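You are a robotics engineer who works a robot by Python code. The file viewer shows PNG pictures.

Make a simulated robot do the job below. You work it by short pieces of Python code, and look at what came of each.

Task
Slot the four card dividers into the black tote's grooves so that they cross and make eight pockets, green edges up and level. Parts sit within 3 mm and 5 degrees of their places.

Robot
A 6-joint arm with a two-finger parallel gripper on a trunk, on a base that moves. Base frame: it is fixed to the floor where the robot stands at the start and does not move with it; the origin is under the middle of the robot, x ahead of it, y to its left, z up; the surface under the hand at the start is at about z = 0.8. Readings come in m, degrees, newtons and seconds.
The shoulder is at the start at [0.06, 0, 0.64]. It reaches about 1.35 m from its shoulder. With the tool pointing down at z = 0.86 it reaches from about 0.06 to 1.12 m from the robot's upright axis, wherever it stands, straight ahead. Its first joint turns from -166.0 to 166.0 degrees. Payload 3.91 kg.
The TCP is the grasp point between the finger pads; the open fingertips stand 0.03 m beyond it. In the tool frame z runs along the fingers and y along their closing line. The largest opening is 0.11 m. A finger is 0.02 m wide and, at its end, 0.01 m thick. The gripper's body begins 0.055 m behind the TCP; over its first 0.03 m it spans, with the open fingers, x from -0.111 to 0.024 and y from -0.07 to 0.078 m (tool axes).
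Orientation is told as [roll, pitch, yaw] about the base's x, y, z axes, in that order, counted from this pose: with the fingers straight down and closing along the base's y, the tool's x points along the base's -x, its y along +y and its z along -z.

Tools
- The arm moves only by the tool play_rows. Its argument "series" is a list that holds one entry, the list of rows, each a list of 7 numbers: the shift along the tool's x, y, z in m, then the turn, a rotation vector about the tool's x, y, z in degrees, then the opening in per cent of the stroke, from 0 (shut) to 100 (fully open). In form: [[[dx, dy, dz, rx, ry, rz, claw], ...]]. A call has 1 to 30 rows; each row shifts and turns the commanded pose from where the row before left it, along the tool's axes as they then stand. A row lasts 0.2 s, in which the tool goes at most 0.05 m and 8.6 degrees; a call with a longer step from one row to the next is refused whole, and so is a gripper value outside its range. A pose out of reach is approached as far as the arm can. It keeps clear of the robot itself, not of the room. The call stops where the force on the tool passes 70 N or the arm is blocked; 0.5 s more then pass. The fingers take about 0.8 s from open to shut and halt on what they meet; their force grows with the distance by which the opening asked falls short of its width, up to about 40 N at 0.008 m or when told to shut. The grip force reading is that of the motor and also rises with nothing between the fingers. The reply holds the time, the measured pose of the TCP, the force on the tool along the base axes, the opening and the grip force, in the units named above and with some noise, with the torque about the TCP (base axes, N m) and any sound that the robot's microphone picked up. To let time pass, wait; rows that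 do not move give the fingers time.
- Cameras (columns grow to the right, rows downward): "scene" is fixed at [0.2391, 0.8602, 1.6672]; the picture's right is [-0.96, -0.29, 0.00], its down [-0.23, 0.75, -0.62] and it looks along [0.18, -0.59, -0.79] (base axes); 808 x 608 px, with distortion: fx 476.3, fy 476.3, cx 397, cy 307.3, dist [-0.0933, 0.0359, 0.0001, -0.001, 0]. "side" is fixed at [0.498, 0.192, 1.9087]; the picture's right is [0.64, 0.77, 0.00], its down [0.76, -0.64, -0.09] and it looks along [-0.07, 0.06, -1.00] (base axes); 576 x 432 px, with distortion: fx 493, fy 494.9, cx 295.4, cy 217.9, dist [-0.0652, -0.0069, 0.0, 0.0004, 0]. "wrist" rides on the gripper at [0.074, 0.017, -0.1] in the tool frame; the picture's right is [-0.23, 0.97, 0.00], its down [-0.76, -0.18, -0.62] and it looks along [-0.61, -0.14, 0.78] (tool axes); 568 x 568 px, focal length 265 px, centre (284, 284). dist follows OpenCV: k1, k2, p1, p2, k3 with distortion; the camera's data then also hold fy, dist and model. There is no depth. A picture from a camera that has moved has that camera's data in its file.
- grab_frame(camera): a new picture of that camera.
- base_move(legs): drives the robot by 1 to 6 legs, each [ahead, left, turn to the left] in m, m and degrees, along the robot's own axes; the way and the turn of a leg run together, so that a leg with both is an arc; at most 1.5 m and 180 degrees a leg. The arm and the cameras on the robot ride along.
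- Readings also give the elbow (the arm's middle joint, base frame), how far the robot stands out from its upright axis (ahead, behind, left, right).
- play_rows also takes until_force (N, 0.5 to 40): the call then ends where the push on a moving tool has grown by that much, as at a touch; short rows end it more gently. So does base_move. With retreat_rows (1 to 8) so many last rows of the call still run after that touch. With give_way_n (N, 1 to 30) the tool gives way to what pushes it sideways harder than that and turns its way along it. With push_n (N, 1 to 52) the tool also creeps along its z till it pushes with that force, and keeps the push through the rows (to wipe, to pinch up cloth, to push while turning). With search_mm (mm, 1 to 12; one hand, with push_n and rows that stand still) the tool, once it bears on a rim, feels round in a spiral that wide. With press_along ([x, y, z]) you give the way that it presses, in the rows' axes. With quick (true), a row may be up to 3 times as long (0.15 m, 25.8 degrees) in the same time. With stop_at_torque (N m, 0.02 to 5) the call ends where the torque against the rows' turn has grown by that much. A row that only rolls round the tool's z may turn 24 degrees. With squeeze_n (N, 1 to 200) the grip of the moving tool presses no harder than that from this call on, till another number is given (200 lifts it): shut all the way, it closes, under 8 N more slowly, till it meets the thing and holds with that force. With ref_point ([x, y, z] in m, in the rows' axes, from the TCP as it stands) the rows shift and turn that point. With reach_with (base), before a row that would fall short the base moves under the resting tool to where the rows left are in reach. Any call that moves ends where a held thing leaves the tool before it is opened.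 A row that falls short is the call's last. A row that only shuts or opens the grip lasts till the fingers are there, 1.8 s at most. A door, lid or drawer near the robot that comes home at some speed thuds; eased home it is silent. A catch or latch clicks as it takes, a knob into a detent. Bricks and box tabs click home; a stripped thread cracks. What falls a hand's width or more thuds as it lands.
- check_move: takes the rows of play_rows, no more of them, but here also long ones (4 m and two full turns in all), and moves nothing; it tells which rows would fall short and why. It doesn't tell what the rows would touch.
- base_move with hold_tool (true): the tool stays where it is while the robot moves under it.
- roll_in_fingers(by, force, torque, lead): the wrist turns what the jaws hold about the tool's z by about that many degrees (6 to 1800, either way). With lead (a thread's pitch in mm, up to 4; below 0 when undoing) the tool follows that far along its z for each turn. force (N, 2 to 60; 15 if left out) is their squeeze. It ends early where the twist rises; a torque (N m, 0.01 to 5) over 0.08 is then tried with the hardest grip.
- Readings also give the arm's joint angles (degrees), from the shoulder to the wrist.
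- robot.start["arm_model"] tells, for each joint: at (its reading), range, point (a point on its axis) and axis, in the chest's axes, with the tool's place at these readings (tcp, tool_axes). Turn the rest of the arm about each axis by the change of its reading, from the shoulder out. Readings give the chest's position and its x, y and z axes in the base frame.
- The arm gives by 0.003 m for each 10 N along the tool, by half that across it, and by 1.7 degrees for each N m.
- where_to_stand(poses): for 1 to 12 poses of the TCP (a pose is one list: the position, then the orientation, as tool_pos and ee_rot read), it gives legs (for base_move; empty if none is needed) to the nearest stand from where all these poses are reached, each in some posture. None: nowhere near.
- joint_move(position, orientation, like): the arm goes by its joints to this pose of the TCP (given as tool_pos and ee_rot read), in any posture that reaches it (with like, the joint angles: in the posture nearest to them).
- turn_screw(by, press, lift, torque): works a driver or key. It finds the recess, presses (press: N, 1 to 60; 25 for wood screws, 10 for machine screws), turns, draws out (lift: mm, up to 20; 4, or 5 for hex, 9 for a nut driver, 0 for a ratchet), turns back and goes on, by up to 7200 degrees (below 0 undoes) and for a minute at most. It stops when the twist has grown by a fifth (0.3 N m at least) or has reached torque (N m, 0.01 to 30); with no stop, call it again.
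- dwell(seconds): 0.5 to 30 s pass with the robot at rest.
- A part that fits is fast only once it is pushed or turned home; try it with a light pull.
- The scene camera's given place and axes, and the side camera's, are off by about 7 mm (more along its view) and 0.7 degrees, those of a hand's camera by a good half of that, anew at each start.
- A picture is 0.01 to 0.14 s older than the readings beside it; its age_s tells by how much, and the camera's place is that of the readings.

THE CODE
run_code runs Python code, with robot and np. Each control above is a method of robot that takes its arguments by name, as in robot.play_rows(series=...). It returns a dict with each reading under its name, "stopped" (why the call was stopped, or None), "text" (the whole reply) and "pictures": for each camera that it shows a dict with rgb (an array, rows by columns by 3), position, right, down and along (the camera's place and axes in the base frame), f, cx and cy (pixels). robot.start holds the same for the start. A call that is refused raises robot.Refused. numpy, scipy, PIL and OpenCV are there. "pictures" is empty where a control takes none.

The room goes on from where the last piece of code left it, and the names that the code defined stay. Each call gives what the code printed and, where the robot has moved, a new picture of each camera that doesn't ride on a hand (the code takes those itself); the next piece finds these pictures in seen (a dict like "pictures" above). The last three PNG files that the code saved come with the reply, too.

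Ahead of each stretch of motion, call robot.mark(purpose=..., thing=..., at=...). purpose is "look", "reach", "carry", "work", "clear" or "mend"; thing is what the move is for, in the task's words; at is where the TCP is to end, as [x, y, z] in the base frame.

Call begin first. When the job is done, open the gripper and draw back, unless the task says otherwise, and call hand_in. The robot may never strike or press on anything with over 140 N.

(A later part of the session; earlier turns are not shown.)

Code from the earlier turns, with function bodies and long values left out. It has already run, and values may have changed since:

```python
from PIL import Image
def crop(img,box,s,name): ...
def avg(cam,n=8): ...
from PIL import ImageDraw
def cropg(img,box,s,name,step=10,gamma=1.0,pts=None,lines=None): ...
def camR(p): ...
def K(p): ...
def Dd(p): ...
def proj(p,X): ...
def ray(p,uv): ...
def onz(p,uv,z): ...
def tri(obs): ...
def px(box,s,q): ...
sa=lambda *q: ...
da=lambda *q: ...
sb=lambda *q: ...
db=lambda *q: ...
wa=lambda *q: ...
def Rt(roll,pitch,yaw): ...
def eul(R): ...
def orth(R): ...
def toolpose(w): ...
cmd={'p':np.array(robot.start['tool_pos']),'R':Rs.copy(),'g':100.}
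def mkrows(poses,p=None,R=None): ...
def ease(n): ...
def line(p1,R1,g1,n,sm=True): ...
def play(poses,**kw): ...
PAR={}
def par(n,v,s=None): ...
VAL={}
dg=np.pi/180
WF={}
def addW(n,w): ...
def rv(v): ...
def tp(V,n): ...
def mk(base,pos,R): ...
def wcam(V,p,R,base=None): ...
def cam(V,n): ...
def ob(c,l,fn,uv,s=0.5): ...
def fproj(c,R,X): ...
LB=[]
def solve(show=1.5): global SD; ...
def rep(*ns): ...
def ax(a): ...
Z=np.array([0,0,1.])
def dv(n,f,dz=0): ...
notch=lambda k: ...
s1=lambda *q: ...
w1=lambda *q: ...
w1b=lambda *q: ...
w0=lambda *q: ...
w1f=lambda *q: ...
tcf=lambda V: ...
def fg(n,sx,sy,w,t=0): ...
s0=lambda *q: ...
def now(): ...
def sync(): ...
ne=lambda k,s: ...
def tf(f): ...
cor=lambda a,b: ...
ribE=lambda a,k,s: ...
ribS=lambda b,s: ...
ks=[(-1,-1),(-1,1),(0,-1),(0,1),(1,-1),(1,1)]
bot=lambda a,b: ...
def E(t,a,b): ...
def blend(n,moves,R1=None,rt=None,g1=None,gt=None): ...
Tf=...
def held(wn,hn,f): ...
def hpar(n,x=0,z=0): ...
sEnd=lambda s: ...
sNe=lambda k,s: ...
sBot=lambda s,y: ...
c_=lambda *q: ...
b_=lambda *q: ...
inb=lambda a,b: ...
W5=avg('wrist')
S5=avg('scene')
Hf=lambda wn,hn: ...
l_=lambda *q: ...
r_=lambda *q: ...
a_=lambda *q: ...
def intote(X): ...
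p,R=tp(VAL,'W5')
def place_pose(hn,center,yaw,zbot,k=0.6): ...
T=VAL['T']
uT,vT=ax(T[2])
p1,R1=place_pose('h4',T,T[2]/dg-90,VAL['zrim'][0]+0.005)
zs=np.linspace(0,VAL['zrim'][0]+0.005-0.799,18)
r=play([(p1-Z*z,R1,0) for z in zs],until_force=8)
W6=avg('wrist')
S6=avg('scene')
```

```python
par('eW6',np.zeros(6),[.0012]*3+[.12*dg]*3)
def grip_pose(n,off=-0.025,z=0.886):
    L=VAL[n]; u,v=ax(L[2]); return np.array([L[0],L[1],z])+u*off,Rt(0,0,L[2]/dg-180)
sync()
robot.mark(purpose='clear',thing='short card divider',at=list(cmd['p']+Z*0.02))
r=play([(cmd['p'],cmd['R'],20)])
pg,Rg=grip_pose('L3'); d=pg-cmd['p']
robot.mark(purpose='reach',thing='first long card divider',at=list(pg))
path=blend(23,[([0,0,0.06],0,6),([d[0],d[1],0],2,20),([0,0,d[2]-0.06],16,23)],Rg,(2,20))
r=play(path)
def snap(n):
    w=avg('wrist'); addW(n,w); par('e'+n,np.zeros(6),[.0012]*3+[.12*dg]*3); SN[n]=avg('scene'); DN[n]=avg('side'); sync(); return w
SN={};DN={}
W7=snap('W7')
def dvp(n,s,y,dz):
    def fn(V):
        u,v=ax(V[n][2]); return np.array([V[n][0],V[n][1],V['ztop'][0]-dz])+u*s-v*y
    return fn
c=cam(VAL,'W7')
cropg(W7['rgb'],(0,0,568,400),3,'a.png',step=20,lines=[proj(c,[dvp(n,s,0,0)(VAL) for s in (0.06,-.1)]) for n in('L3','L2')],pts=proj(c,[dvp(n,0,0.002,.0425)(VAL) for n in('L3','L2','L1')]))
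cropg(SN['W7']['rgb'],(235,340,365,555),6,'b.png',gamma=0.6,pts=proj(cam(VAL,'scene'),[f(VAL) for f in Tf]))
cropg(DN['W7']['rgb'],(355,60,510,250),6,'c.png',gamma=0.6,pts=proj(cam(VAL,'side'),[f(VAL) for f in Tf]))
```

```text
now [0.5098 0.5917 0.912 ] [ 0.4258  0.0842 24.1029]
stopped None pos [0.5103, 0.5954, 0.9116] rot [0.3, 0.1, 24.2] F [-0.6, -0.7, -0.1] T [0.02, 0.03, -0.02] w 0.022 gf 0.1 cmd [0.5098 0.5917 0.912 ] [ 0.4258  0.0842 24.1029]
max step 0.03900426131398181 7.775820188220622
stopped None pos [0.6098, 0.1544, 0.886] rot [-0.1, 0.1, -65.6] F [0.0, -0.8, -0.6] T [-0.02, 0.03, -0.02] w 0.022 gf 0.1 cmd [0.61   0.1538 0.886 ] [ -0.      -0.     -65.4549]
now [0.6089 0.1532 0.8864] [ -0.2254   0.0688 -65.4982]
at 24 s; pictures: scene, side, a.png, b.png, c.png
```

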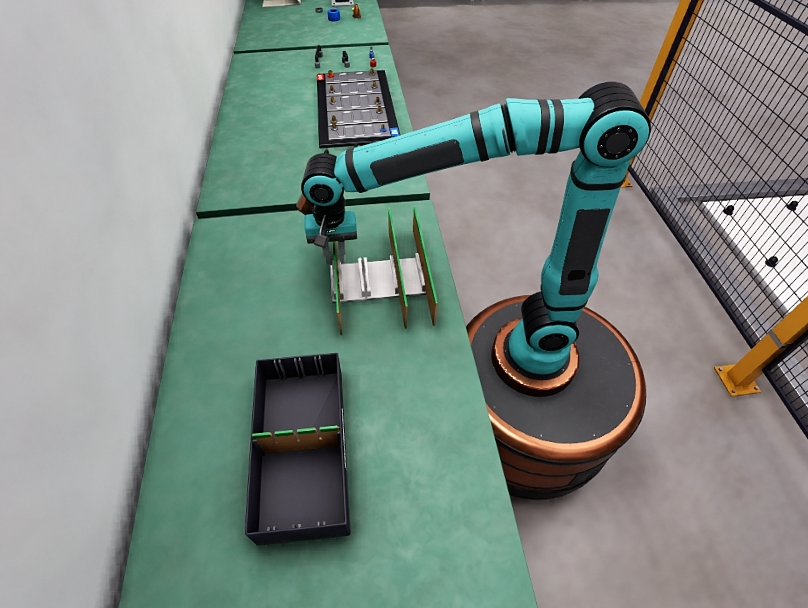

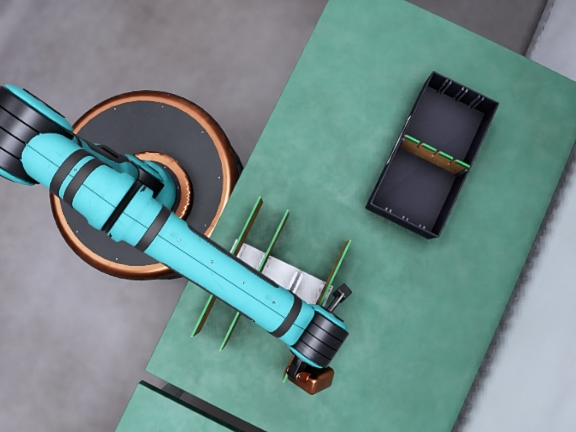

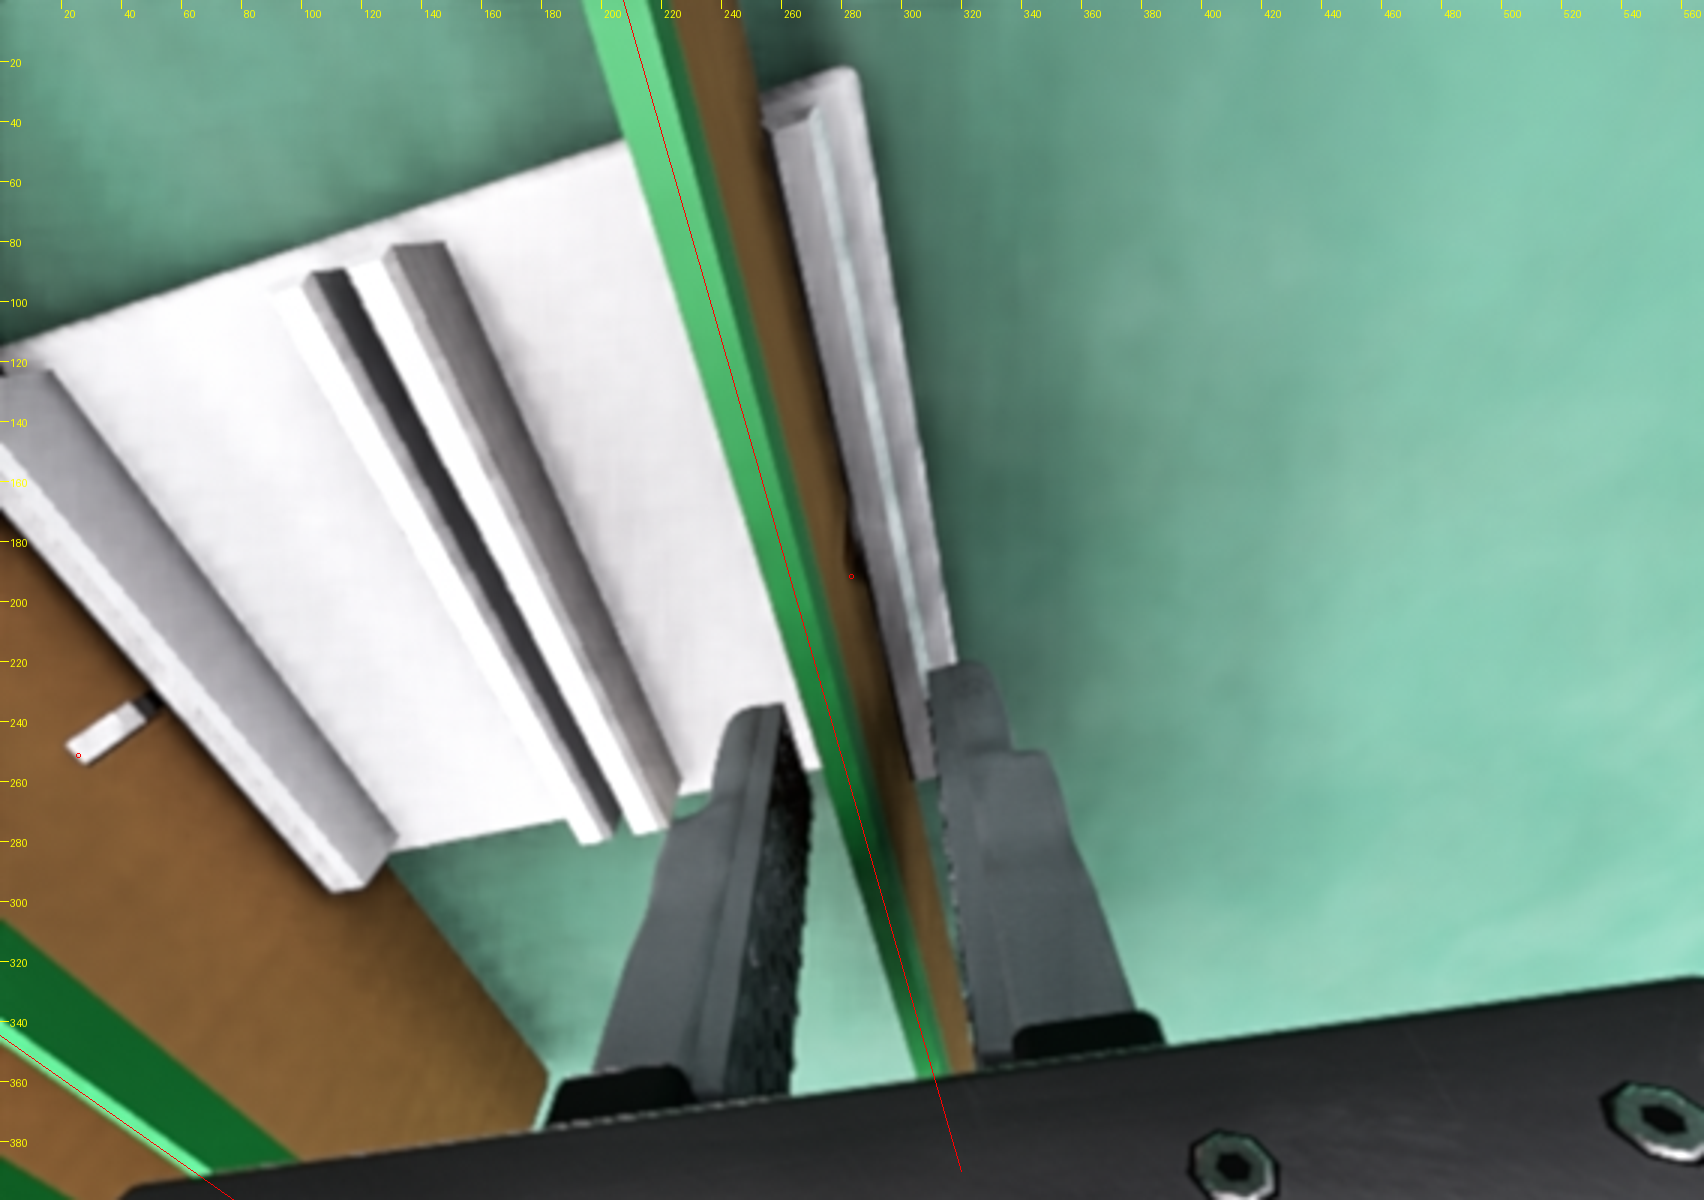

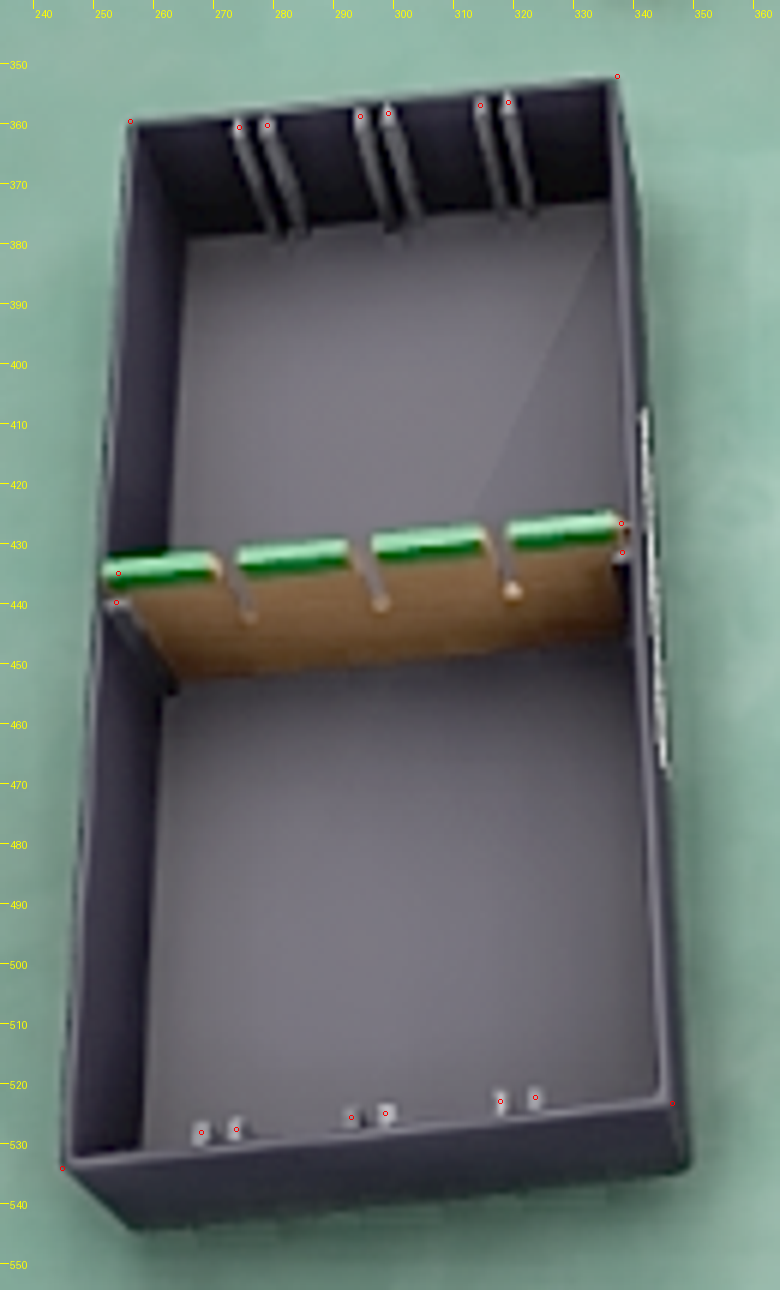

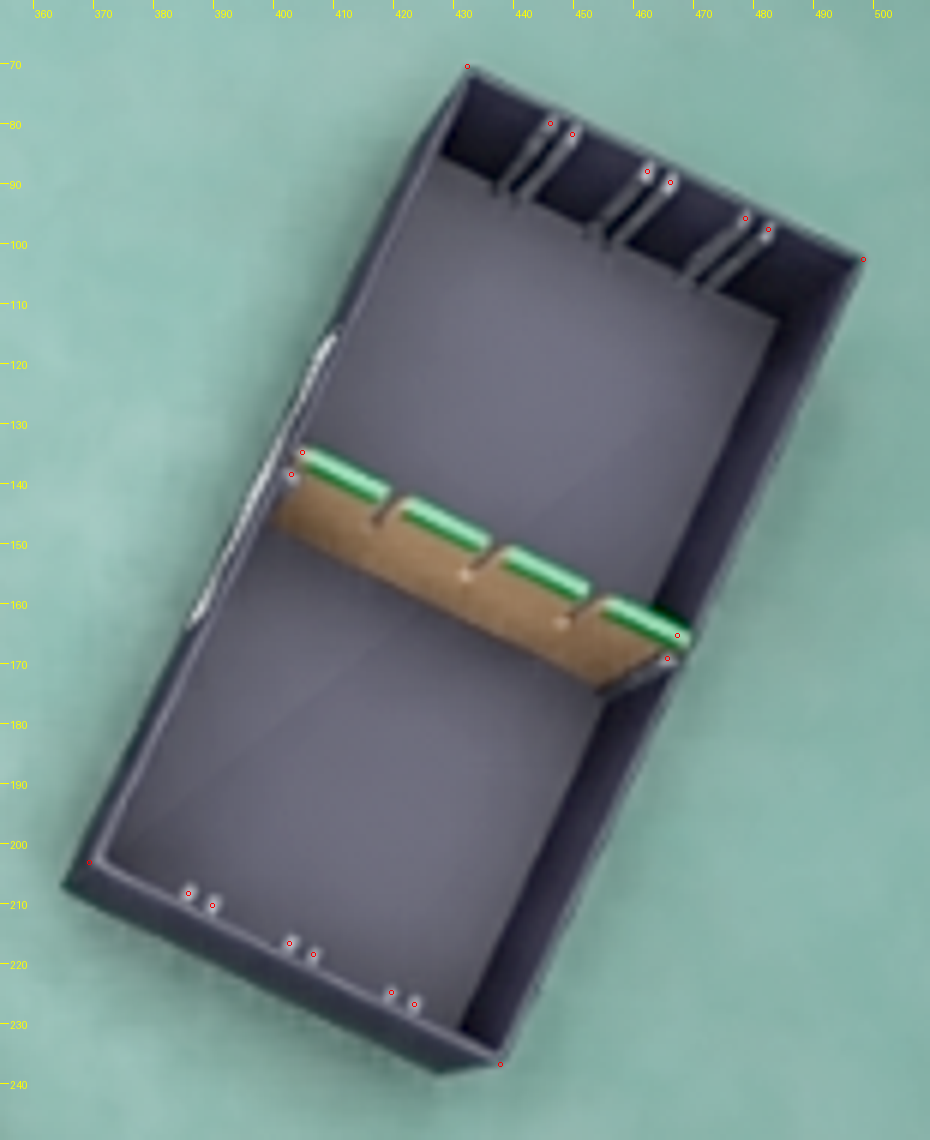

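```python
def toolcam(): return wcam(VAL,np.zeros(3),np.eye(3))
tcam=toolcam()
q=[onz(tcam,w1f(614,0),-0.0077),onz(tcam,w1f(932,1078),-0.0077)]; print(q)
y0=np.interp(0,[q[1][0],q[0][0]],[q[1][1],q[0][1]]); print(y0)
pg=cmd['p']+cmd['R']@np.array([0,y0,0])
r=play([(pg,cmd['R'],14),(pg,cmd['R'],0)])
W8=avg('wrist')
robot.mark(purpose='carry',thing='first long card divider',at=list(np.array([T[0],T[1],0.882])-vT*0.04-uT*0.025))
r=play(line(pg+Z*0.035,cmd['R'],0,7,sm=False),until_force=15)
W9=snap('W9')
Image.fromarray(np.hstack([i['rgb'][0:365,185:355] for i in (W8,W9)])).resize((170*4*2,365*4),Image.BICUBIC).save('a.png')
```

```text
[array([ 0.0824,  0.0005, -0.0077]), array([-0.0448,  0.0008, -0.0077])]
0.0006785203651439192
stopped None pos [0.6093, 0.1548, 0.8862] rot [0.1, 0.0, -65.5] F [0.2, -0.6, -0.1] T [0.04, -0.01, -0.04] w 0.0027 gf 39.6 cmd [0.6095 0.1535 0.8864] [ -0.2254   0.0688 -65.4982]
stopped None pos [0.6103, 0.1554, 0.9209] rot [0.0, 0.0, -65.5] F [0.2, -0.5, -0.4] T [-0.03, -0.02, -0.05] w 0.0027 gf 40.1 cmd [0.6095 0.1535 0.9214] [ -0.2254   0.0688 -65.4982]
now [0.6096 0.1546 0.9213] [  0.2442  -0.1308 -65.5453]
at 27 s; pictures: scene, side, a.png
```

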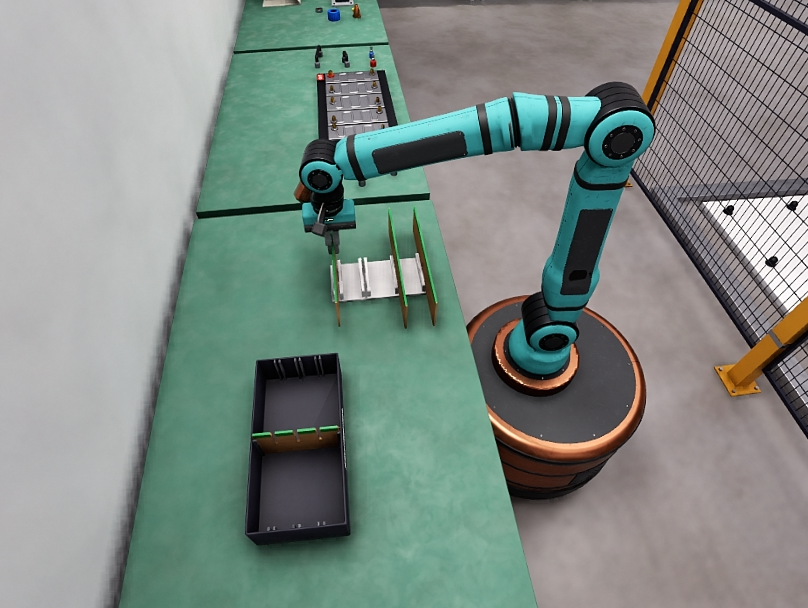

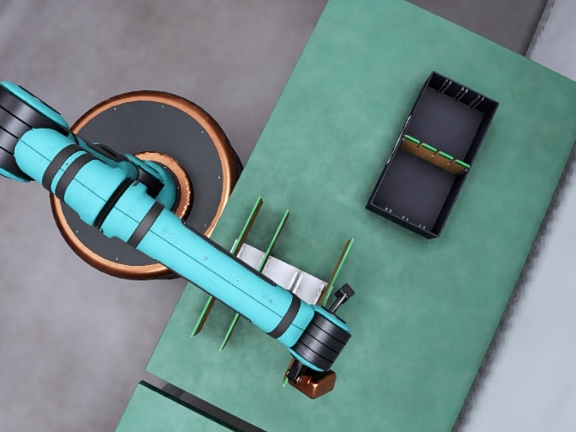

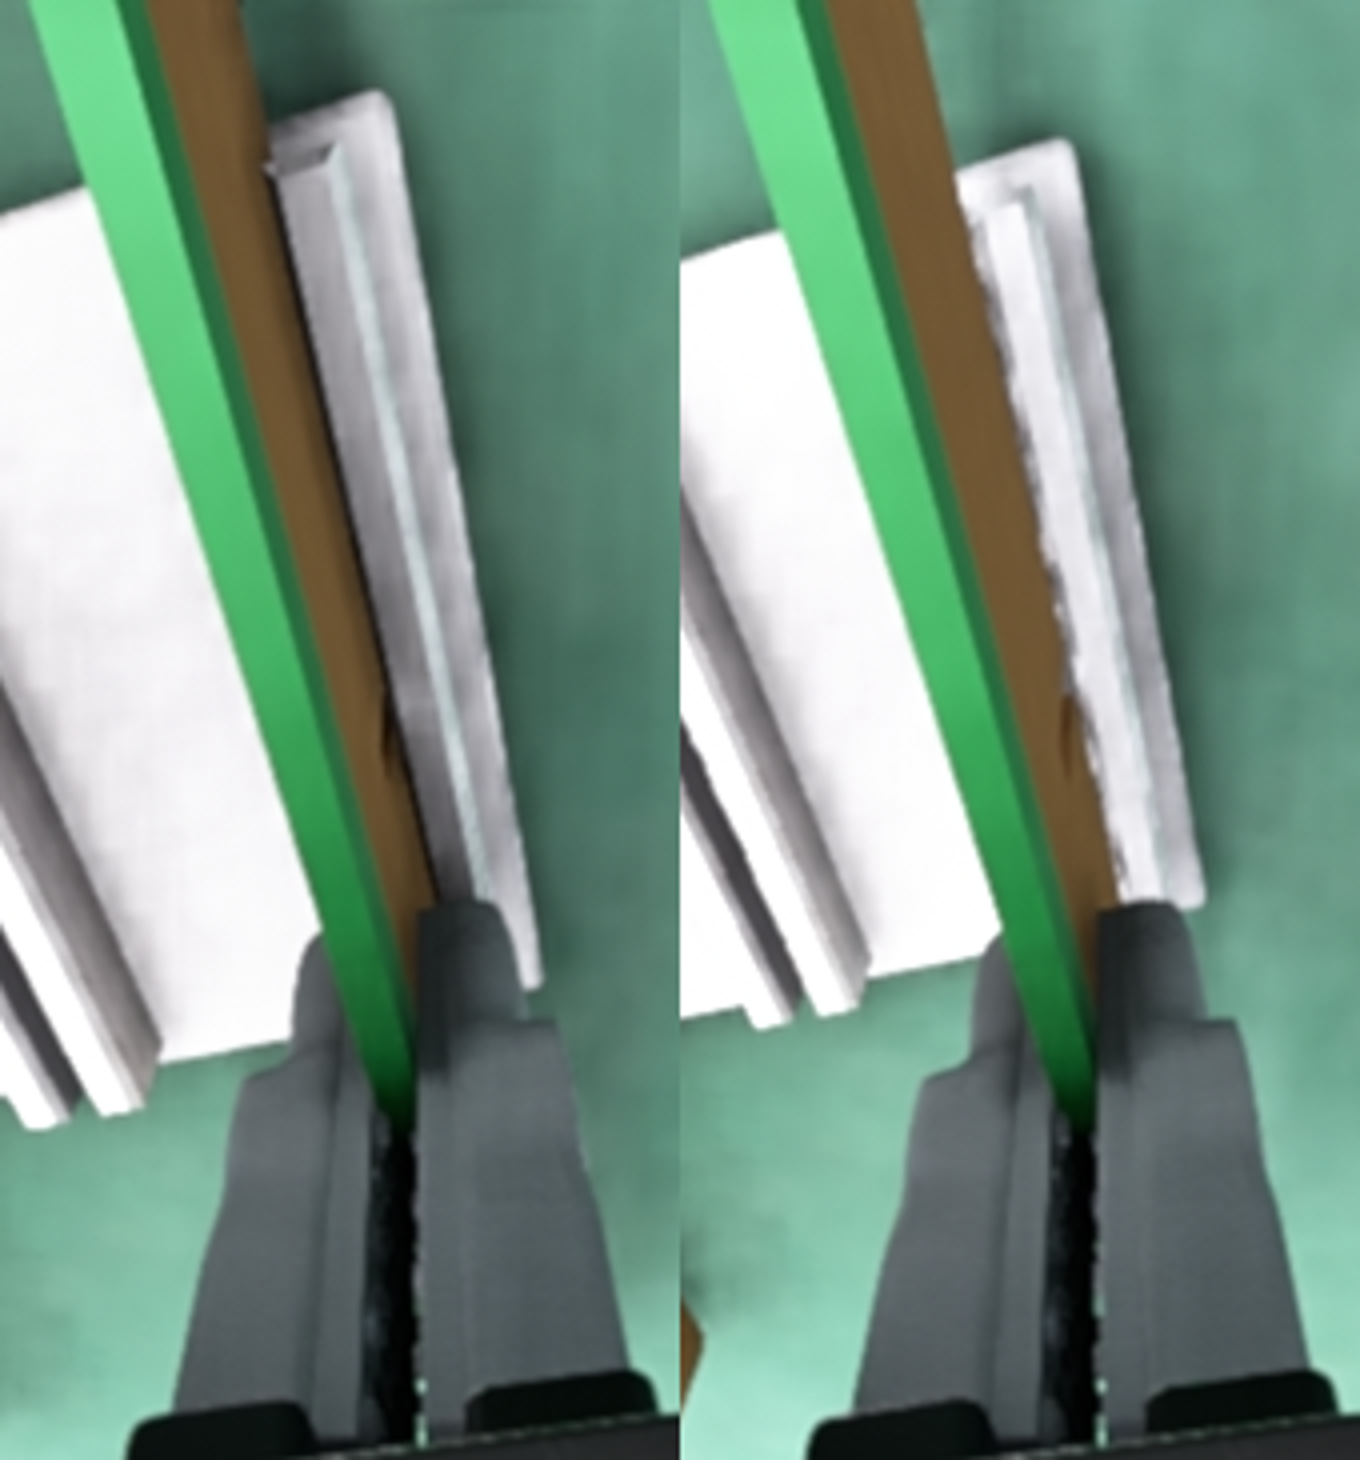

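```python
def slot_center(k):
    T=VAL['T']; u,v=ax(T[2]); return np.array([T[0],T[1],0])+v*k*VAL['pitch'][0]
hpar('hA',.025,-.0077); VAL['hA']=PAR['hA'][0].copy()
p1,R1=place_pose('hA',slot_center(-1),T[2]/dg-180,0.900); d=p1-cmd['p']; print(p1)
path=blend(23,[([0,0,0.085],0,7),([d[0],d[1],0],2,21),([0,0,d[2]-0.085],17,23)],R1,(2,21))
r=play(path)
W10=snap('W10')
lEnd=lambda s:lambda V:(s*V['Ll'][0]/2,0,0)
lBot=lambda s,y:lambda V:(s*(V['Ll'][0]/2+V['ch'][0]),y*V['th'][0]/2,V['H'][0])
def showlong(wn,hn):
    X_=[f(VAL) for f in Tf+[held(wn,hn,f) for f in (lEnd(1),lEnd(-1),lBot(1,0),lBot(-1,0))]]
    cropg(WF[wn]['rgb'],(0,0,568,400),3,'a.png',step=20,pts=proj(cam(VAL,wn),X_),gamma=.7)
    cropg(SN[wn]['rgb'],(235,325,365,555),6,'b.png',gamma=.6,pts=proj(cam(VAL,'scene'),X_[-4:]))
    cropg(DN[wn]['rgb'],(355,60,520,250),6,'c.png',gamma=.6,pts=proj(cam(VAL,'side'),X_[-4:]))
showlong('W10','hA')
```

```text
[0.555  0.5836 0.9772]
max step 0.0357081918435764 0.04366931782150193
stopped None pos [0.5552, 0.5854, 0.9779] rot [-0.6, 0.0, -66.0] F [0.6, -0.2, 0.2] T [0.0, 0.0, 0.01] w 0.0027 gf 39.9 cmd [0.555  0.5836 0.9772] [ -0.       0.     -65.9955]
now [0.5548 0.5841 0.9775] [ -0.452   -0.1161 -66.0691]
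at 33 s; pictures: scene, side, a.png, b.png, c.png
```

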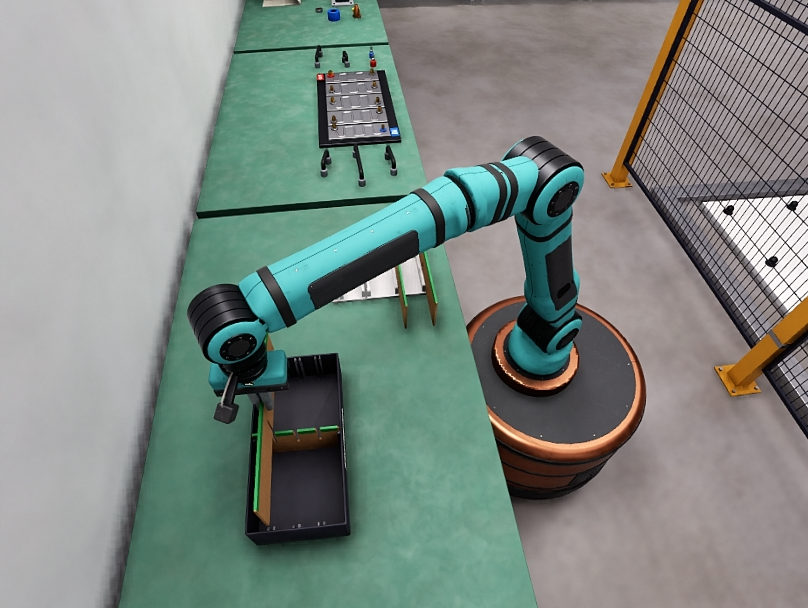

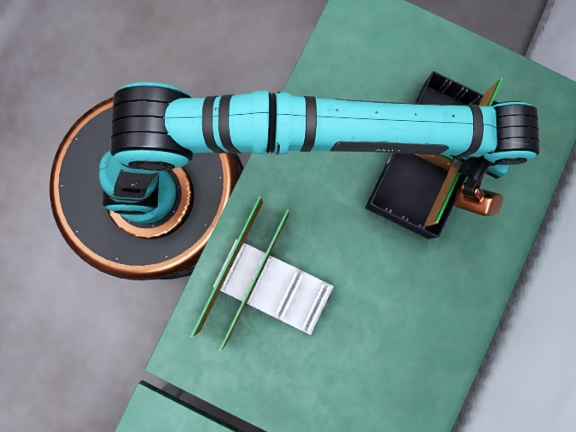

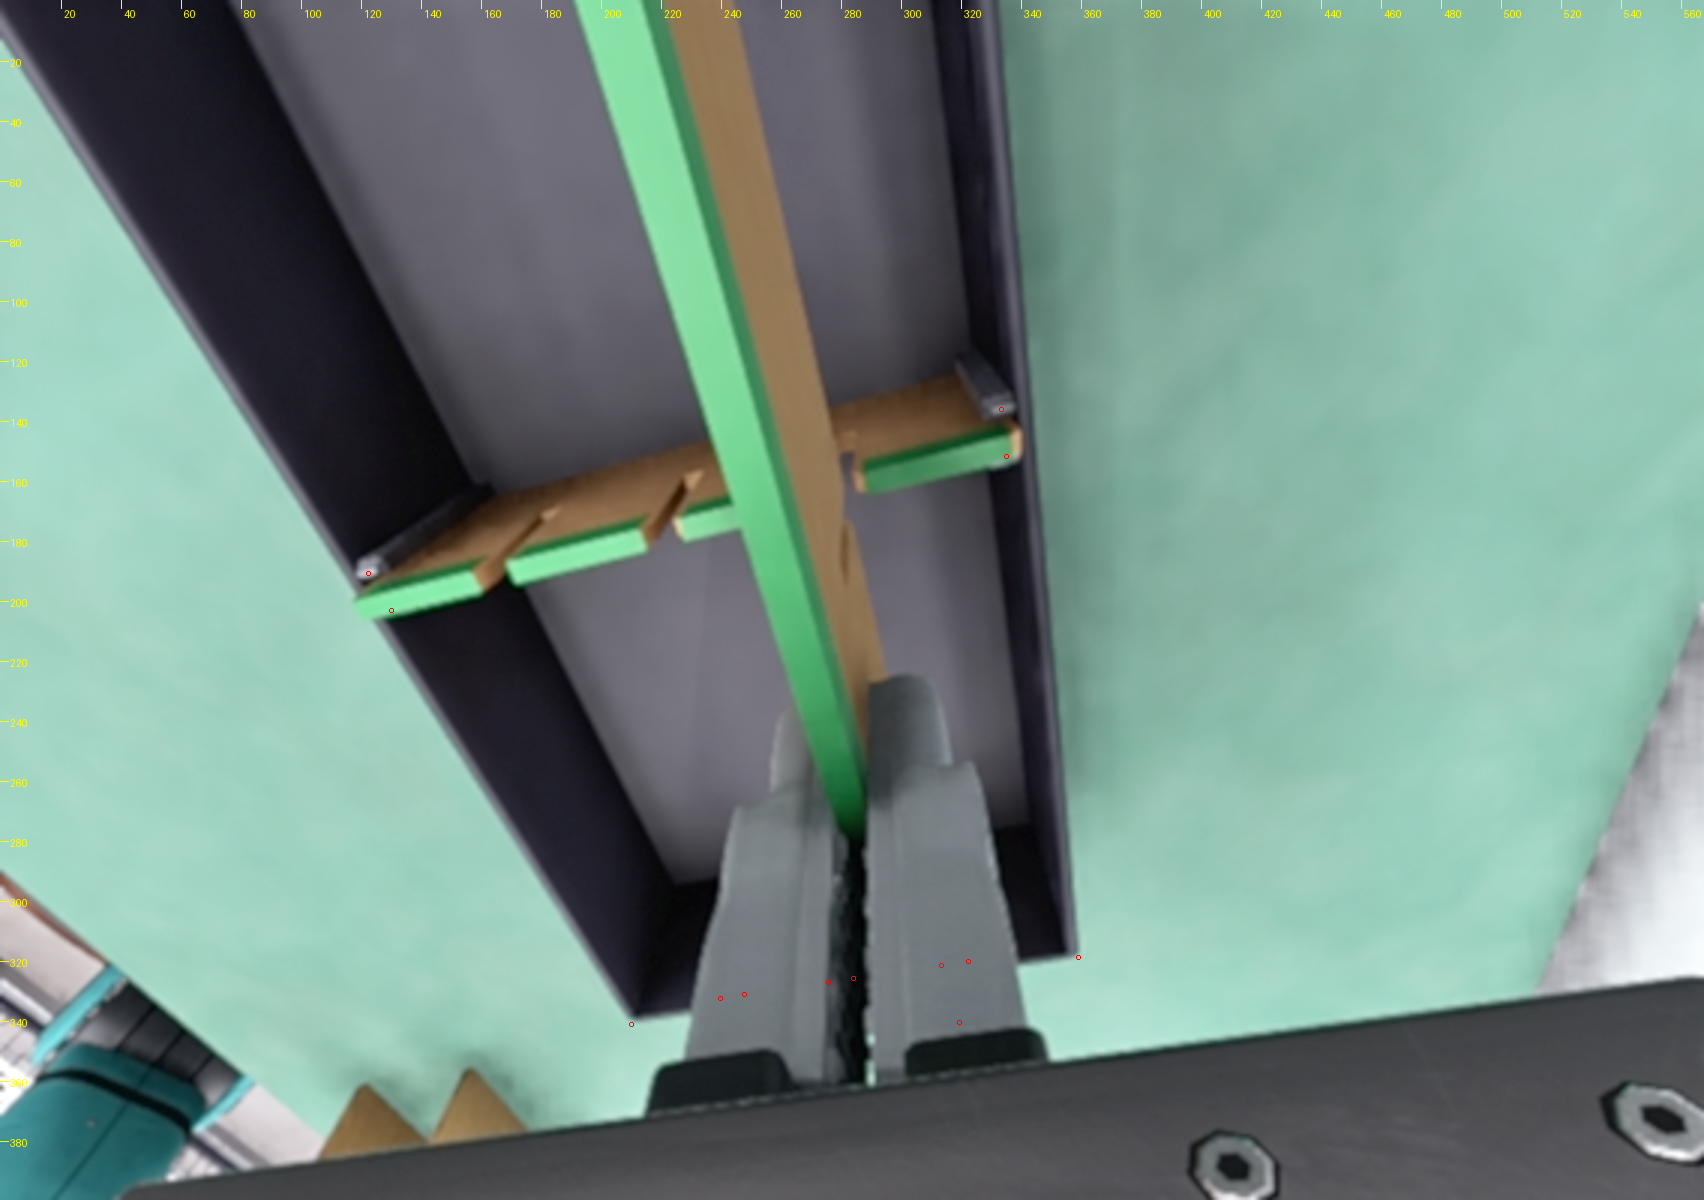

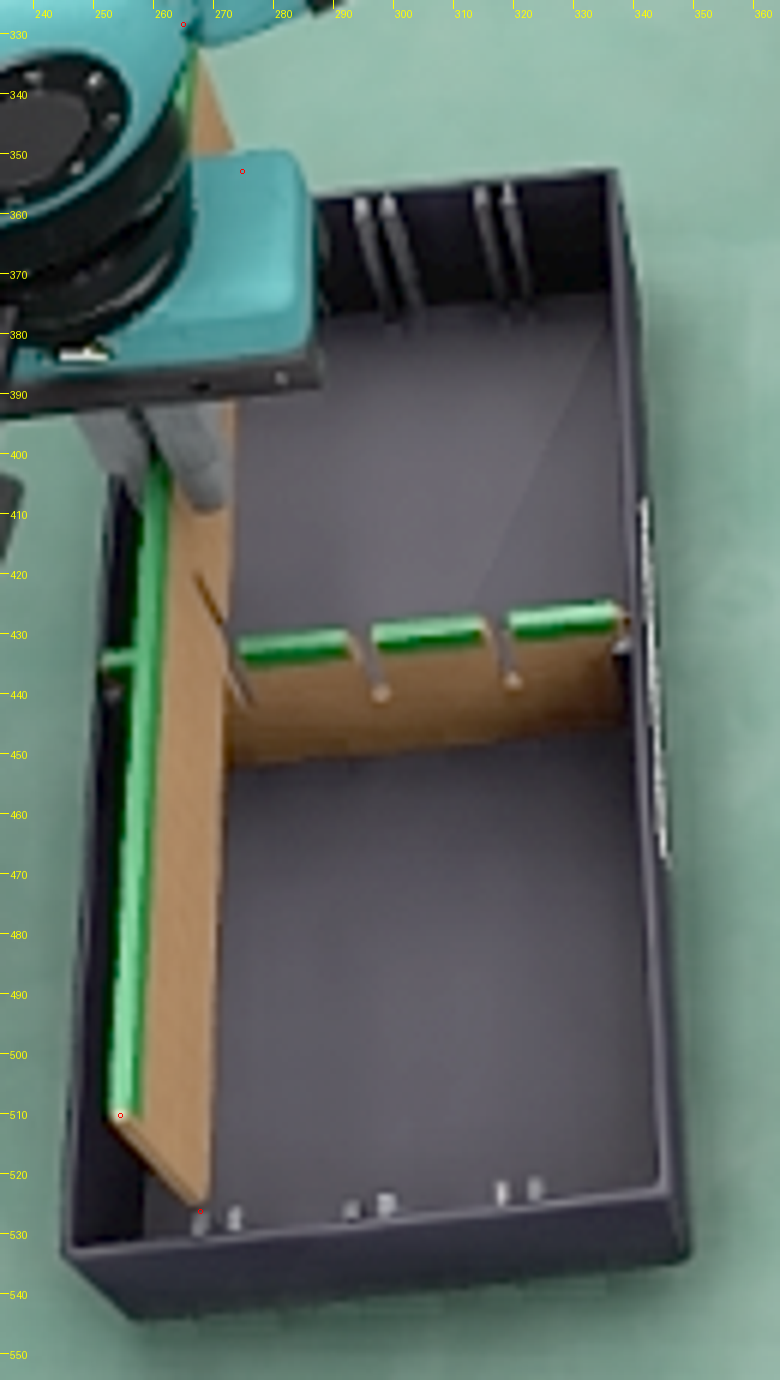

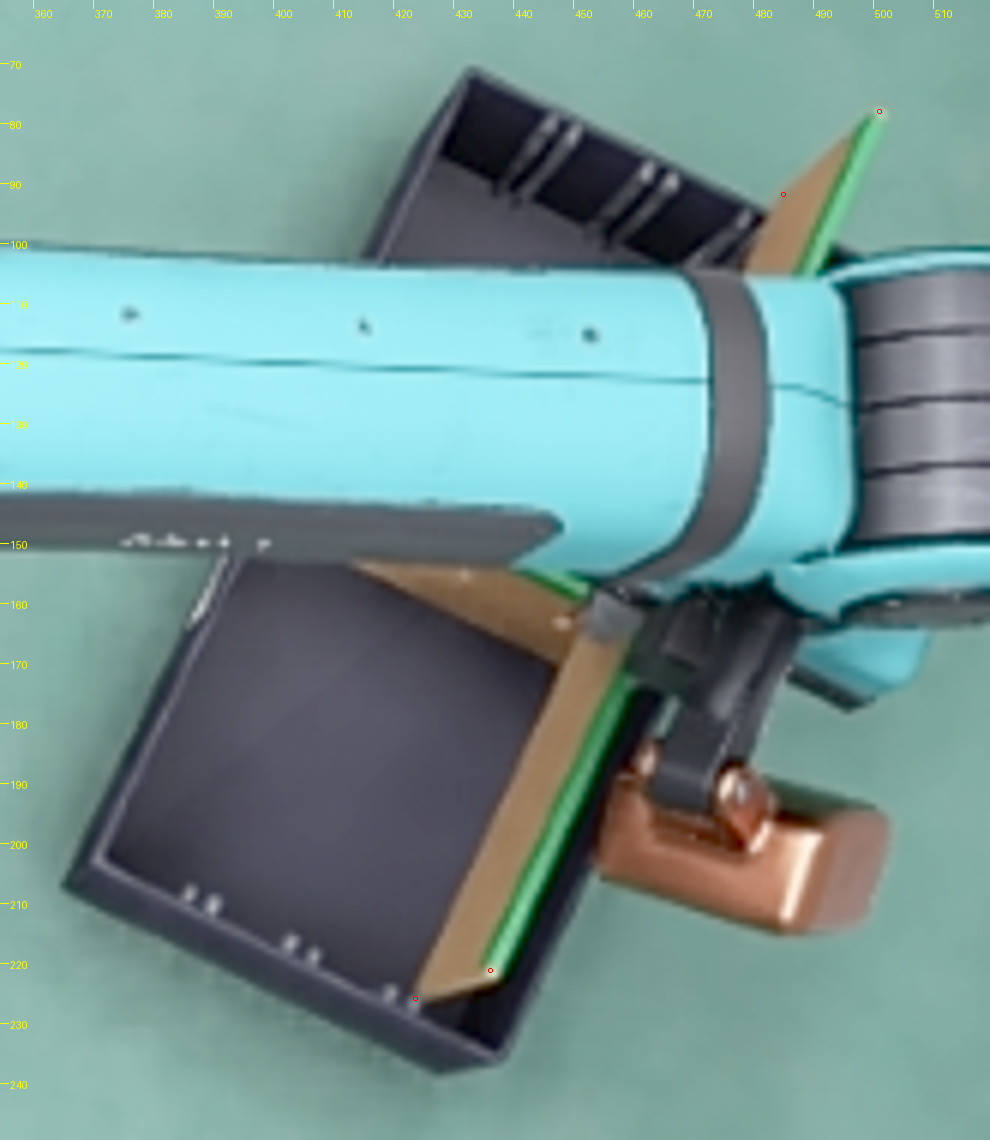

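```python
def mont(items,name,cols=3,gamma=.7):
    # items: (img,(cx,cy),half,scale); every tile is 400 px
    tiles=[];B=[]
    for img,c,h in items:
        x0,y0=int(round(c[0]))-h,int(round(c[1]))-h
        a=(255*(img/255.)**gamma).astype(np.uint8)
        tiles.append(Image.fromarray(a).crop((x0,y0,x0+2*h,y0+2*h)).resize((400,400),Image.BICUBIC)); B.append((x0,y0,200/h))
    rows=(len(tiles)+cols-1)//cols; M=Image.new('RGB',(400*cols,400*rows))
    for i,t in enumerate(tiles): M.paste(t,(400*(i%cols),400*(i//cols)))
    d=ImageDraw.Draw(M)
    for i in range(1,cols): d.line([(400*i,0),(400*i,M.height)],fill=(255,255,0))
    for i in range(1,rows): d.line([(0,400*i),(M.width,400*i)],fill=(255,255,0))
    M.save(name)
    def back(X,Y):
        i=int(Y//400)*cols+int(X//400); x0,y0,s=B[i]; return np.array([x0+(X%400)/s-.5,y0+(Y%400)/s-.5])
    return back
w=W10['rgb'];s_=SN['W10']['rgb'];d_=DN['W10']['rgb']
mA=mont([(s_,(262,519),20),(s_,(270,428),20),(s_,(270,343),20),(d_,(491,88),20),(d_,(428,222),20),(w,(284,175),25),(w,(350,312),20),(w,(215,332),20),(w,(330,143),20)],'a.png')
cropg(w,(105,110,355,220),6,'b.png',gamma=.7)
```

```text
at 33 s; pictures: a.png, b.png
```

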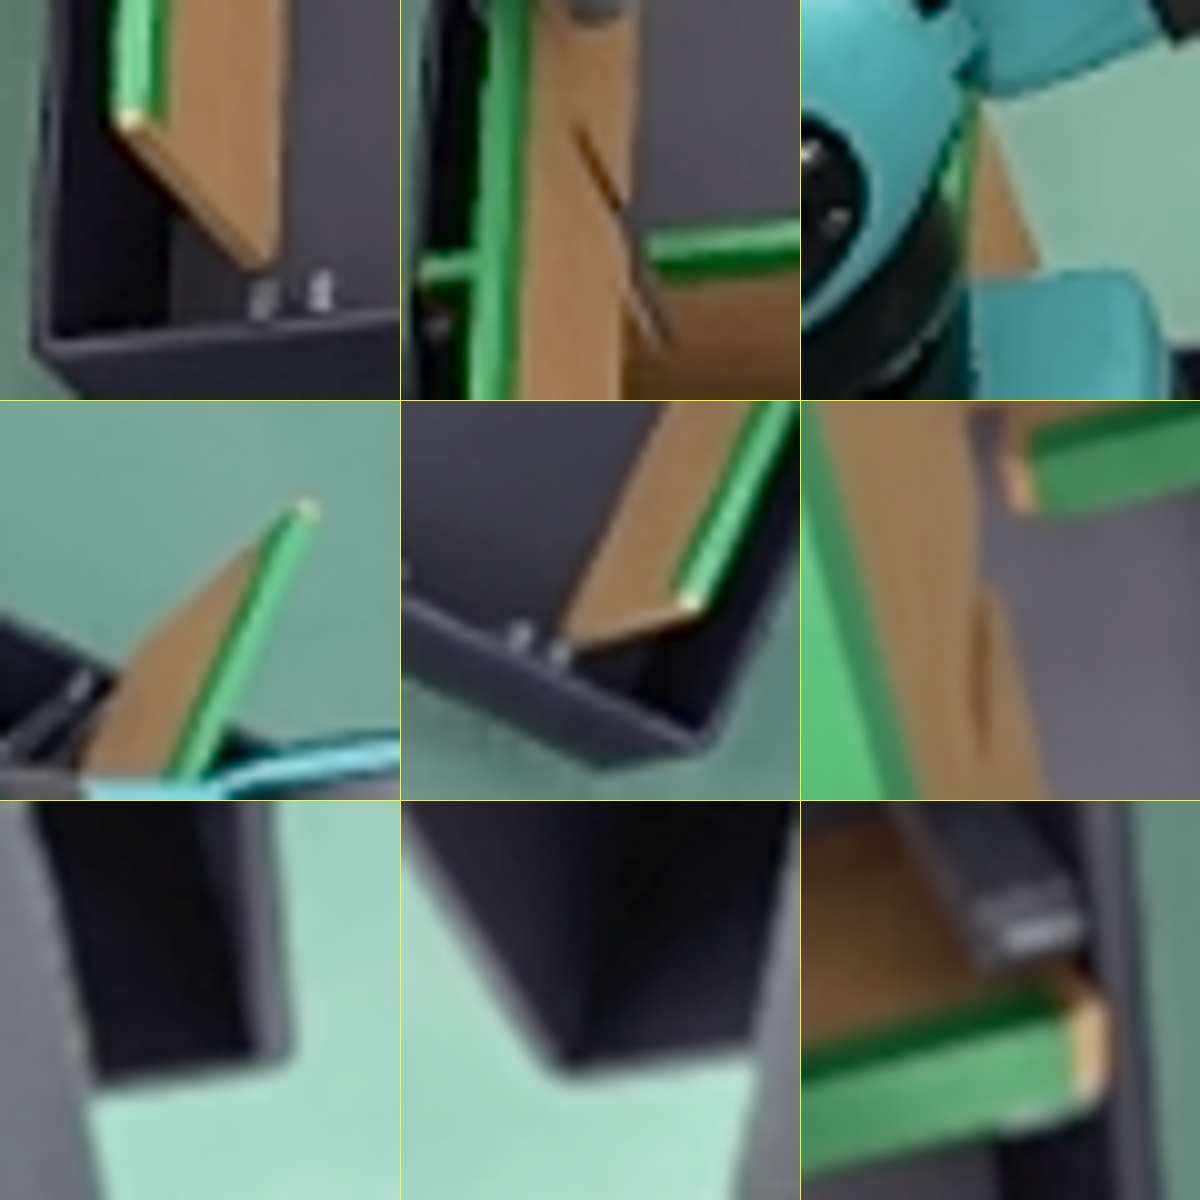

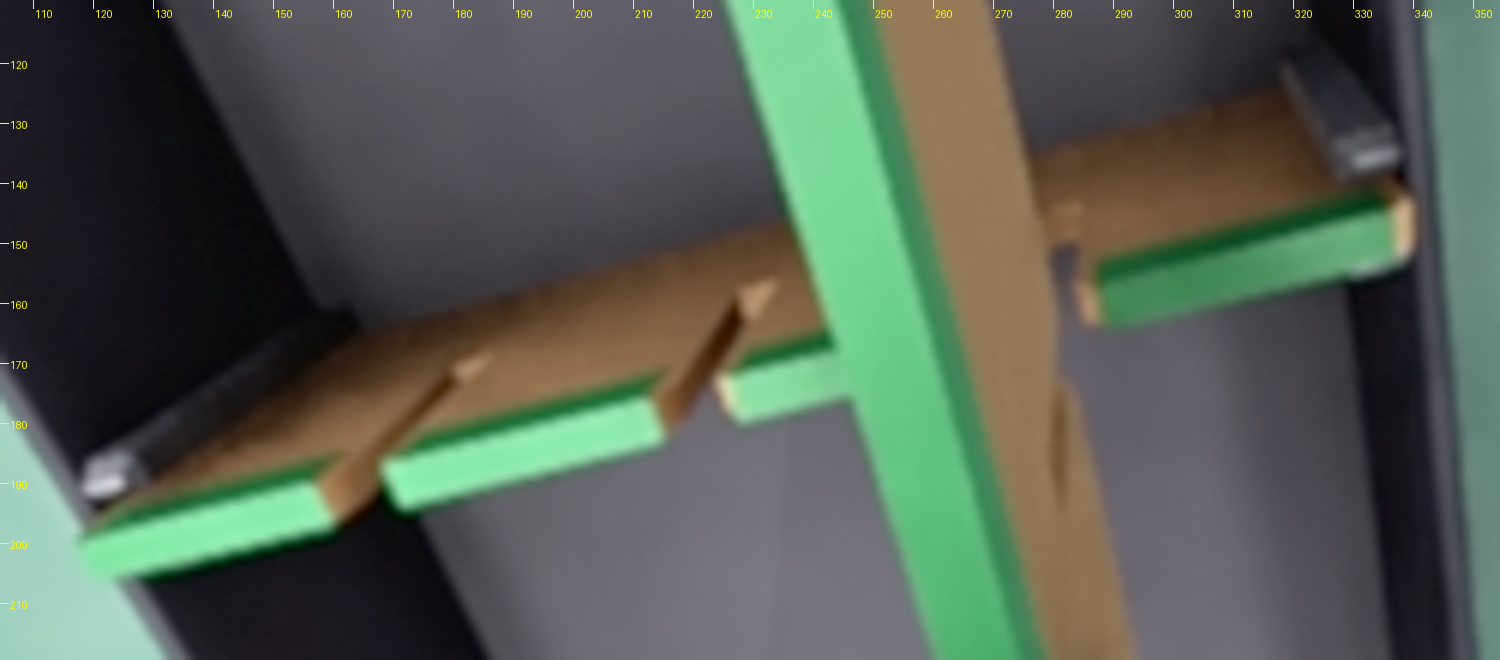

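```python
from scipy.ndimage import map_coordinates
def edges(cn,img,fa,fb,ts,rng=3,sig=.7,label='e',add=True):
    c=cam(VAL,cn); A,B=fa(VAL),fb(VAL); out=[]
    for t in ts:
        q,q2=proj(c,[A+(B-A)*t,A+(B-A)*(t+.01)]); d=(q2-q)/np.linalg.norm(q2-q); n=np.array([-d[1],d[0]])
        ss=np.arange(-rng-1,rng+1.01,.1); P_=0
        for o in (-2,-1,0,1,2):
            xy=q+d*o+ss[:,None]*n; P_=P_+np.stack([map_coordinates(img[...,k].astype(float),[xy[:,1],xy[:,0]],order=1) for k in range(3)],1)/5
        g=np.linalg.norm(P_[20:]-P_[:-20],axis=1); sm=ss[10:-10]; i=g.argmax(); m=(abs(sm-sm[i])<1.2); wt=np.clip(g[m]-g[i]*.6,0,None); s=(sm[m]*wt).sum()/wt.sum()
        out.append(round(s,2))
        if add: LB.append((cn,label,(lambda V,t=t:fa(V)+(fb(V)-fa(V))*(t-.02)),(lambda V,t=t:fa(V)+(fb(V)-fa(V))*(t+.02)),q+n*s,sig))
    print(label,out)
par('Sin',[0,0,0,.012],[.0006,.0015,.3*dg,.003])
sin=lambda f:tf(lambda V:(V['Sin'][0]+V['Sin'][2]*f(V),V['Sin'][1]+f(V),V['Sin'][3]))
sinN=lambda k,s:sin(lambda V:k*V['pitch'][0]+s*V['gap'][0]/2); sinE=lambda s:sin(lambda V:s*V['Ls'][0]/2)
b_=lambda *q:px((105,110),6,q)
for f,uv in [(sinE(1),b_(87,563)),(sinN(1,1),b_(325,502)),(sinN(1,-1),b_(391,489)),(sinN(0,1),b_(658,417)),(sinN(0,-1),b_(733,399)),(sinN(-1,-1),b_(1101,306)),(sinE(-1),b_(1393,235)),(ribS(1,1),b_(103,484)),(ribS(-1,1),b_(1375,157))]: ob('W10','sin',f,uv,.6)
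ob('W10','T1',cor(-1,-1),mA(299,1068),.7);ob('W10','T2',cor(-1,1),mA(558,1087),.7)
lTop=lambda s:lambda V:(s*(V['Ll'][0]/2+V['ch'][0]/2),0,V['ch'][0]/2)   # bright chamfer
par('slot',[.0425,.0088],[.002,.001])
slotTop=lambda y:lambda V:(0,y*V['th'][0]/2,V['slot'][0])
slotM=lambda s,y:lambda V:(s*V['slot'][1]/2,y*V['th'][0]/2,V['H'][0])
hh=lambda f:held('W10','hA',f)
ob('scene','A',hh(lTop(1)),mA(129,119),.4);ob('scene','A',hh(lBot(1,0)),mA(263,271),.6);ob('scene','Aslot',hh(slotTop(-1)),mA(573,119),.7)
ob('side','A',hh(lTop(1)),mA(308,508),.4);ob('side','A',hh(lTop(-1)),mA(691,603),.4);ob('side','A',hh(lBot(1,-1)),mA(138,640),.8)
ob('W10','Aslot',hh(slotM(-1,1)),mA(997,583),.8);ob('W10','Aslot',hh(slotM(1,1)),mA(981,500),1.5)
def cardlines(wn,hn):
    P_=lambda x,y,z:held(wn,hn,lambda V:(x,y*(V['th'][0]/2+(0.0001 if z==0 else 0)),z*V['H'][0]))
    im=WF[wn]['f32']
    edges(wn,im,P_(.054,-1,0),P_(0,-1,0),[0,.3,.6,.95],label='topL')
    edges(wn,im,P_(.054,1,0),P_(0,1,0),[0,.3,.6,.95],rng=2.5,label='topR')
    edges(wn,im,P_(.065,1,1),P_(-.025,1,1),[0,.25,.45,.9,1],label='bot')
cardlines('W10','hA')
def rimlines(wn):
    im=WF[wn]['f32']
    edges(wn,im,cor(-1,1),cor(1,1),[.05,.25,.4,.6,.72],label='rim+');edges(wn,im,cor(-1,-1),cor(1,-1),[.05,.25,.4,.6,.7],label='rim-')
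rimlines('W10')
import time;t0=time.time()
solve(); print(time.time()-t0); rep('he','T','zrim','TL','TW','H','Ll','Sin','slot','hA','eW10'); print(VAL['T'][2]/dg)
for f in (lBot(1,0),lBot(-1,0),lEnd(1),lEnd(-1)): print(intote(hh(f)(VAL)))
p,R=tp(VAL,'W10');print(p,eul(R))
```

```text
topL [np.float64(-0.04), np.float64(0.03), np.float64(0.06), np.float64(-0.23)]
topR [np.float64(-0.6), np.float64(-0.54), np.float64(-0.42), np.float64(-0.42)]
bot [np.float64(-0.27), np.float64(-0.31), np.float64(-0.41), np.float64(-0.25), np.float64(-0.34)]
rim+ [np.float64(0.38), np.float64(0.45), np.float64(0.27), np.float64(0.33), np.float64(0.48)]
code27:10: RuntimeWarning: invalid value encountered in scalar divide
  g=np.linalg.norm(P_[20:]-P_[:-20],axis=1); sm=ss[10:-10]; i=g.argmax(); m=(abs(sm-sm[i])<1.2); wt=np.clip(g[m]-g[i]*.6,0,None); s=(sm[m]*wt).sum()/wt.sum()
rim- [np.float64(0.3), np.float64(0.69), np.float64(0.79), np.float64(1.28), np.float64(nan)]
Traceback (most recent call last):
  File "code27", line 40, in <module>
    solve(); print(time.time()-t0); rep('he','T','zrim','TL','TW','H','Ll','Sin','slot','hA','eW10'); print(VAL['T'][2]/dg)
    ~~~~~^^
  File "code7", line 47, in solve
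    s=least_squares(res,x0,x_scale=0.01,loss='soft_l1',f_scale=2.0)
ValueError: Residuals are not finite in the initial point.
at 33 s; pictures: none, as the robot has not moved
```

```python
def clean(): LB[:]=[o for o in LB if np.all(np.isfinite(o[4])) and o[4].min()>4]
clean()
t0=time.time()
solve(); print(time.time()-t0); rep('he','T','zrim','TL','TW','H','Ll','Sin','slot','hA','eW10'); print(VAL['T'][2]/dg)
for f in (lBot(1,0),lBot(-1,0),lEnd(1),lEnd(-1)): print(intote(hh(f)(VAL)))
p,R=tp(VAL,'W10');print(p,eul(R))
```

```text
res side Sa [-0.26  0.8 ]
  res side tc [-1.52 -0.1 ]
  res W4 card0 [1.63 0.05]
  res side card [0.06 0.91]
cost 56.16146112398772 n 393
7.1939377784729
he [-0.0009 -0.0027  0.0144  0.0057  0.0089  0.0004] +- [0.0003 0.0007 0.0011 0.002  0.0019 0.0018]
T [0.5085 0.5903 1.9898] +- [0.0008 0.0007 0.0019]
zrim [0.8774] +- [0.0015]
TL [0.33] +- [0.0009]
TW [0.1625] +- [0.0005]
H [0.0851] +- [0.0008]
Ll [0.3193] +- [0.0008]
Sin [-0.0003 -0.0002 -0.0006  0.0118] +- [0.0003 0.0003 0.0028 0.0008]
slot [0.0423 0.0069] +- [0.0016 0.0009]
hA [ 0.0247  0.0004 -0.0089  0.0017  0.0018 -0.0006] +- [0.0007 0.0003 0.0016 0.0028 0.0053 0.0028]
eW10 [ 0.0001 -0.0001 -0.0002 -0.0008  0.0002  0.0003] +- [0.0008 0.0008 0.0007 0.0019 0.0018 0.0015]
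114.00904226098642
[161.6277 -39.5873  23.5194]
[-161.5236  -39.4215   23.7918]
[159.7942 -40.4533 108.6592]
[-159.5475  -40.2895  108.9283]
[0.555  0.5841 0.9773] [ -0.484   -0.1532 -66.0542]
at 33 s; pictures: none, as the robot has not moved
```

```python
def insert(wn,hn,k):
    cmd['p'],cmd['R']=tp(VAL,wn)
    p1,R1=place_pose(hn,slot_center(k),VAL['T'][2]/dg-180,0.897,k=0.8)
    zs=np.linspace(0,0.897-0.799,21)
    print('expected seat z',p1[2]-(0.897-0.8046))
    r=play([(p1-Z*z,R1,0) for z in zs],until_force=8); return r
r=insert('W10','hA',-1)
W11=snap('W11'); showlong('W11','hA')
```

```text
expected seat z 0.8808596992330291
stopped stopped in row 21: the force on the tool changed by as much as was asked; the commanded pose now lies on the row's line, as far along as the tool got pos [0.5551, 0.5839, 0.8831] rot [0.1, 0.0, -65.8] F [-0.1, 2.0, 0.2] T [-0.04, 0.04, 0.05] w 0.0027 gf 40.2 cmd [0.5548 0.5839 0.8753] [  0.0795  -0.1046 -66.0259]
now [0.5543 0.5832 0.8847] [  0.1869  -0.0554 -66.0181]
at 38 s; pictures: scene, side, a.png, b.png, c.png
```

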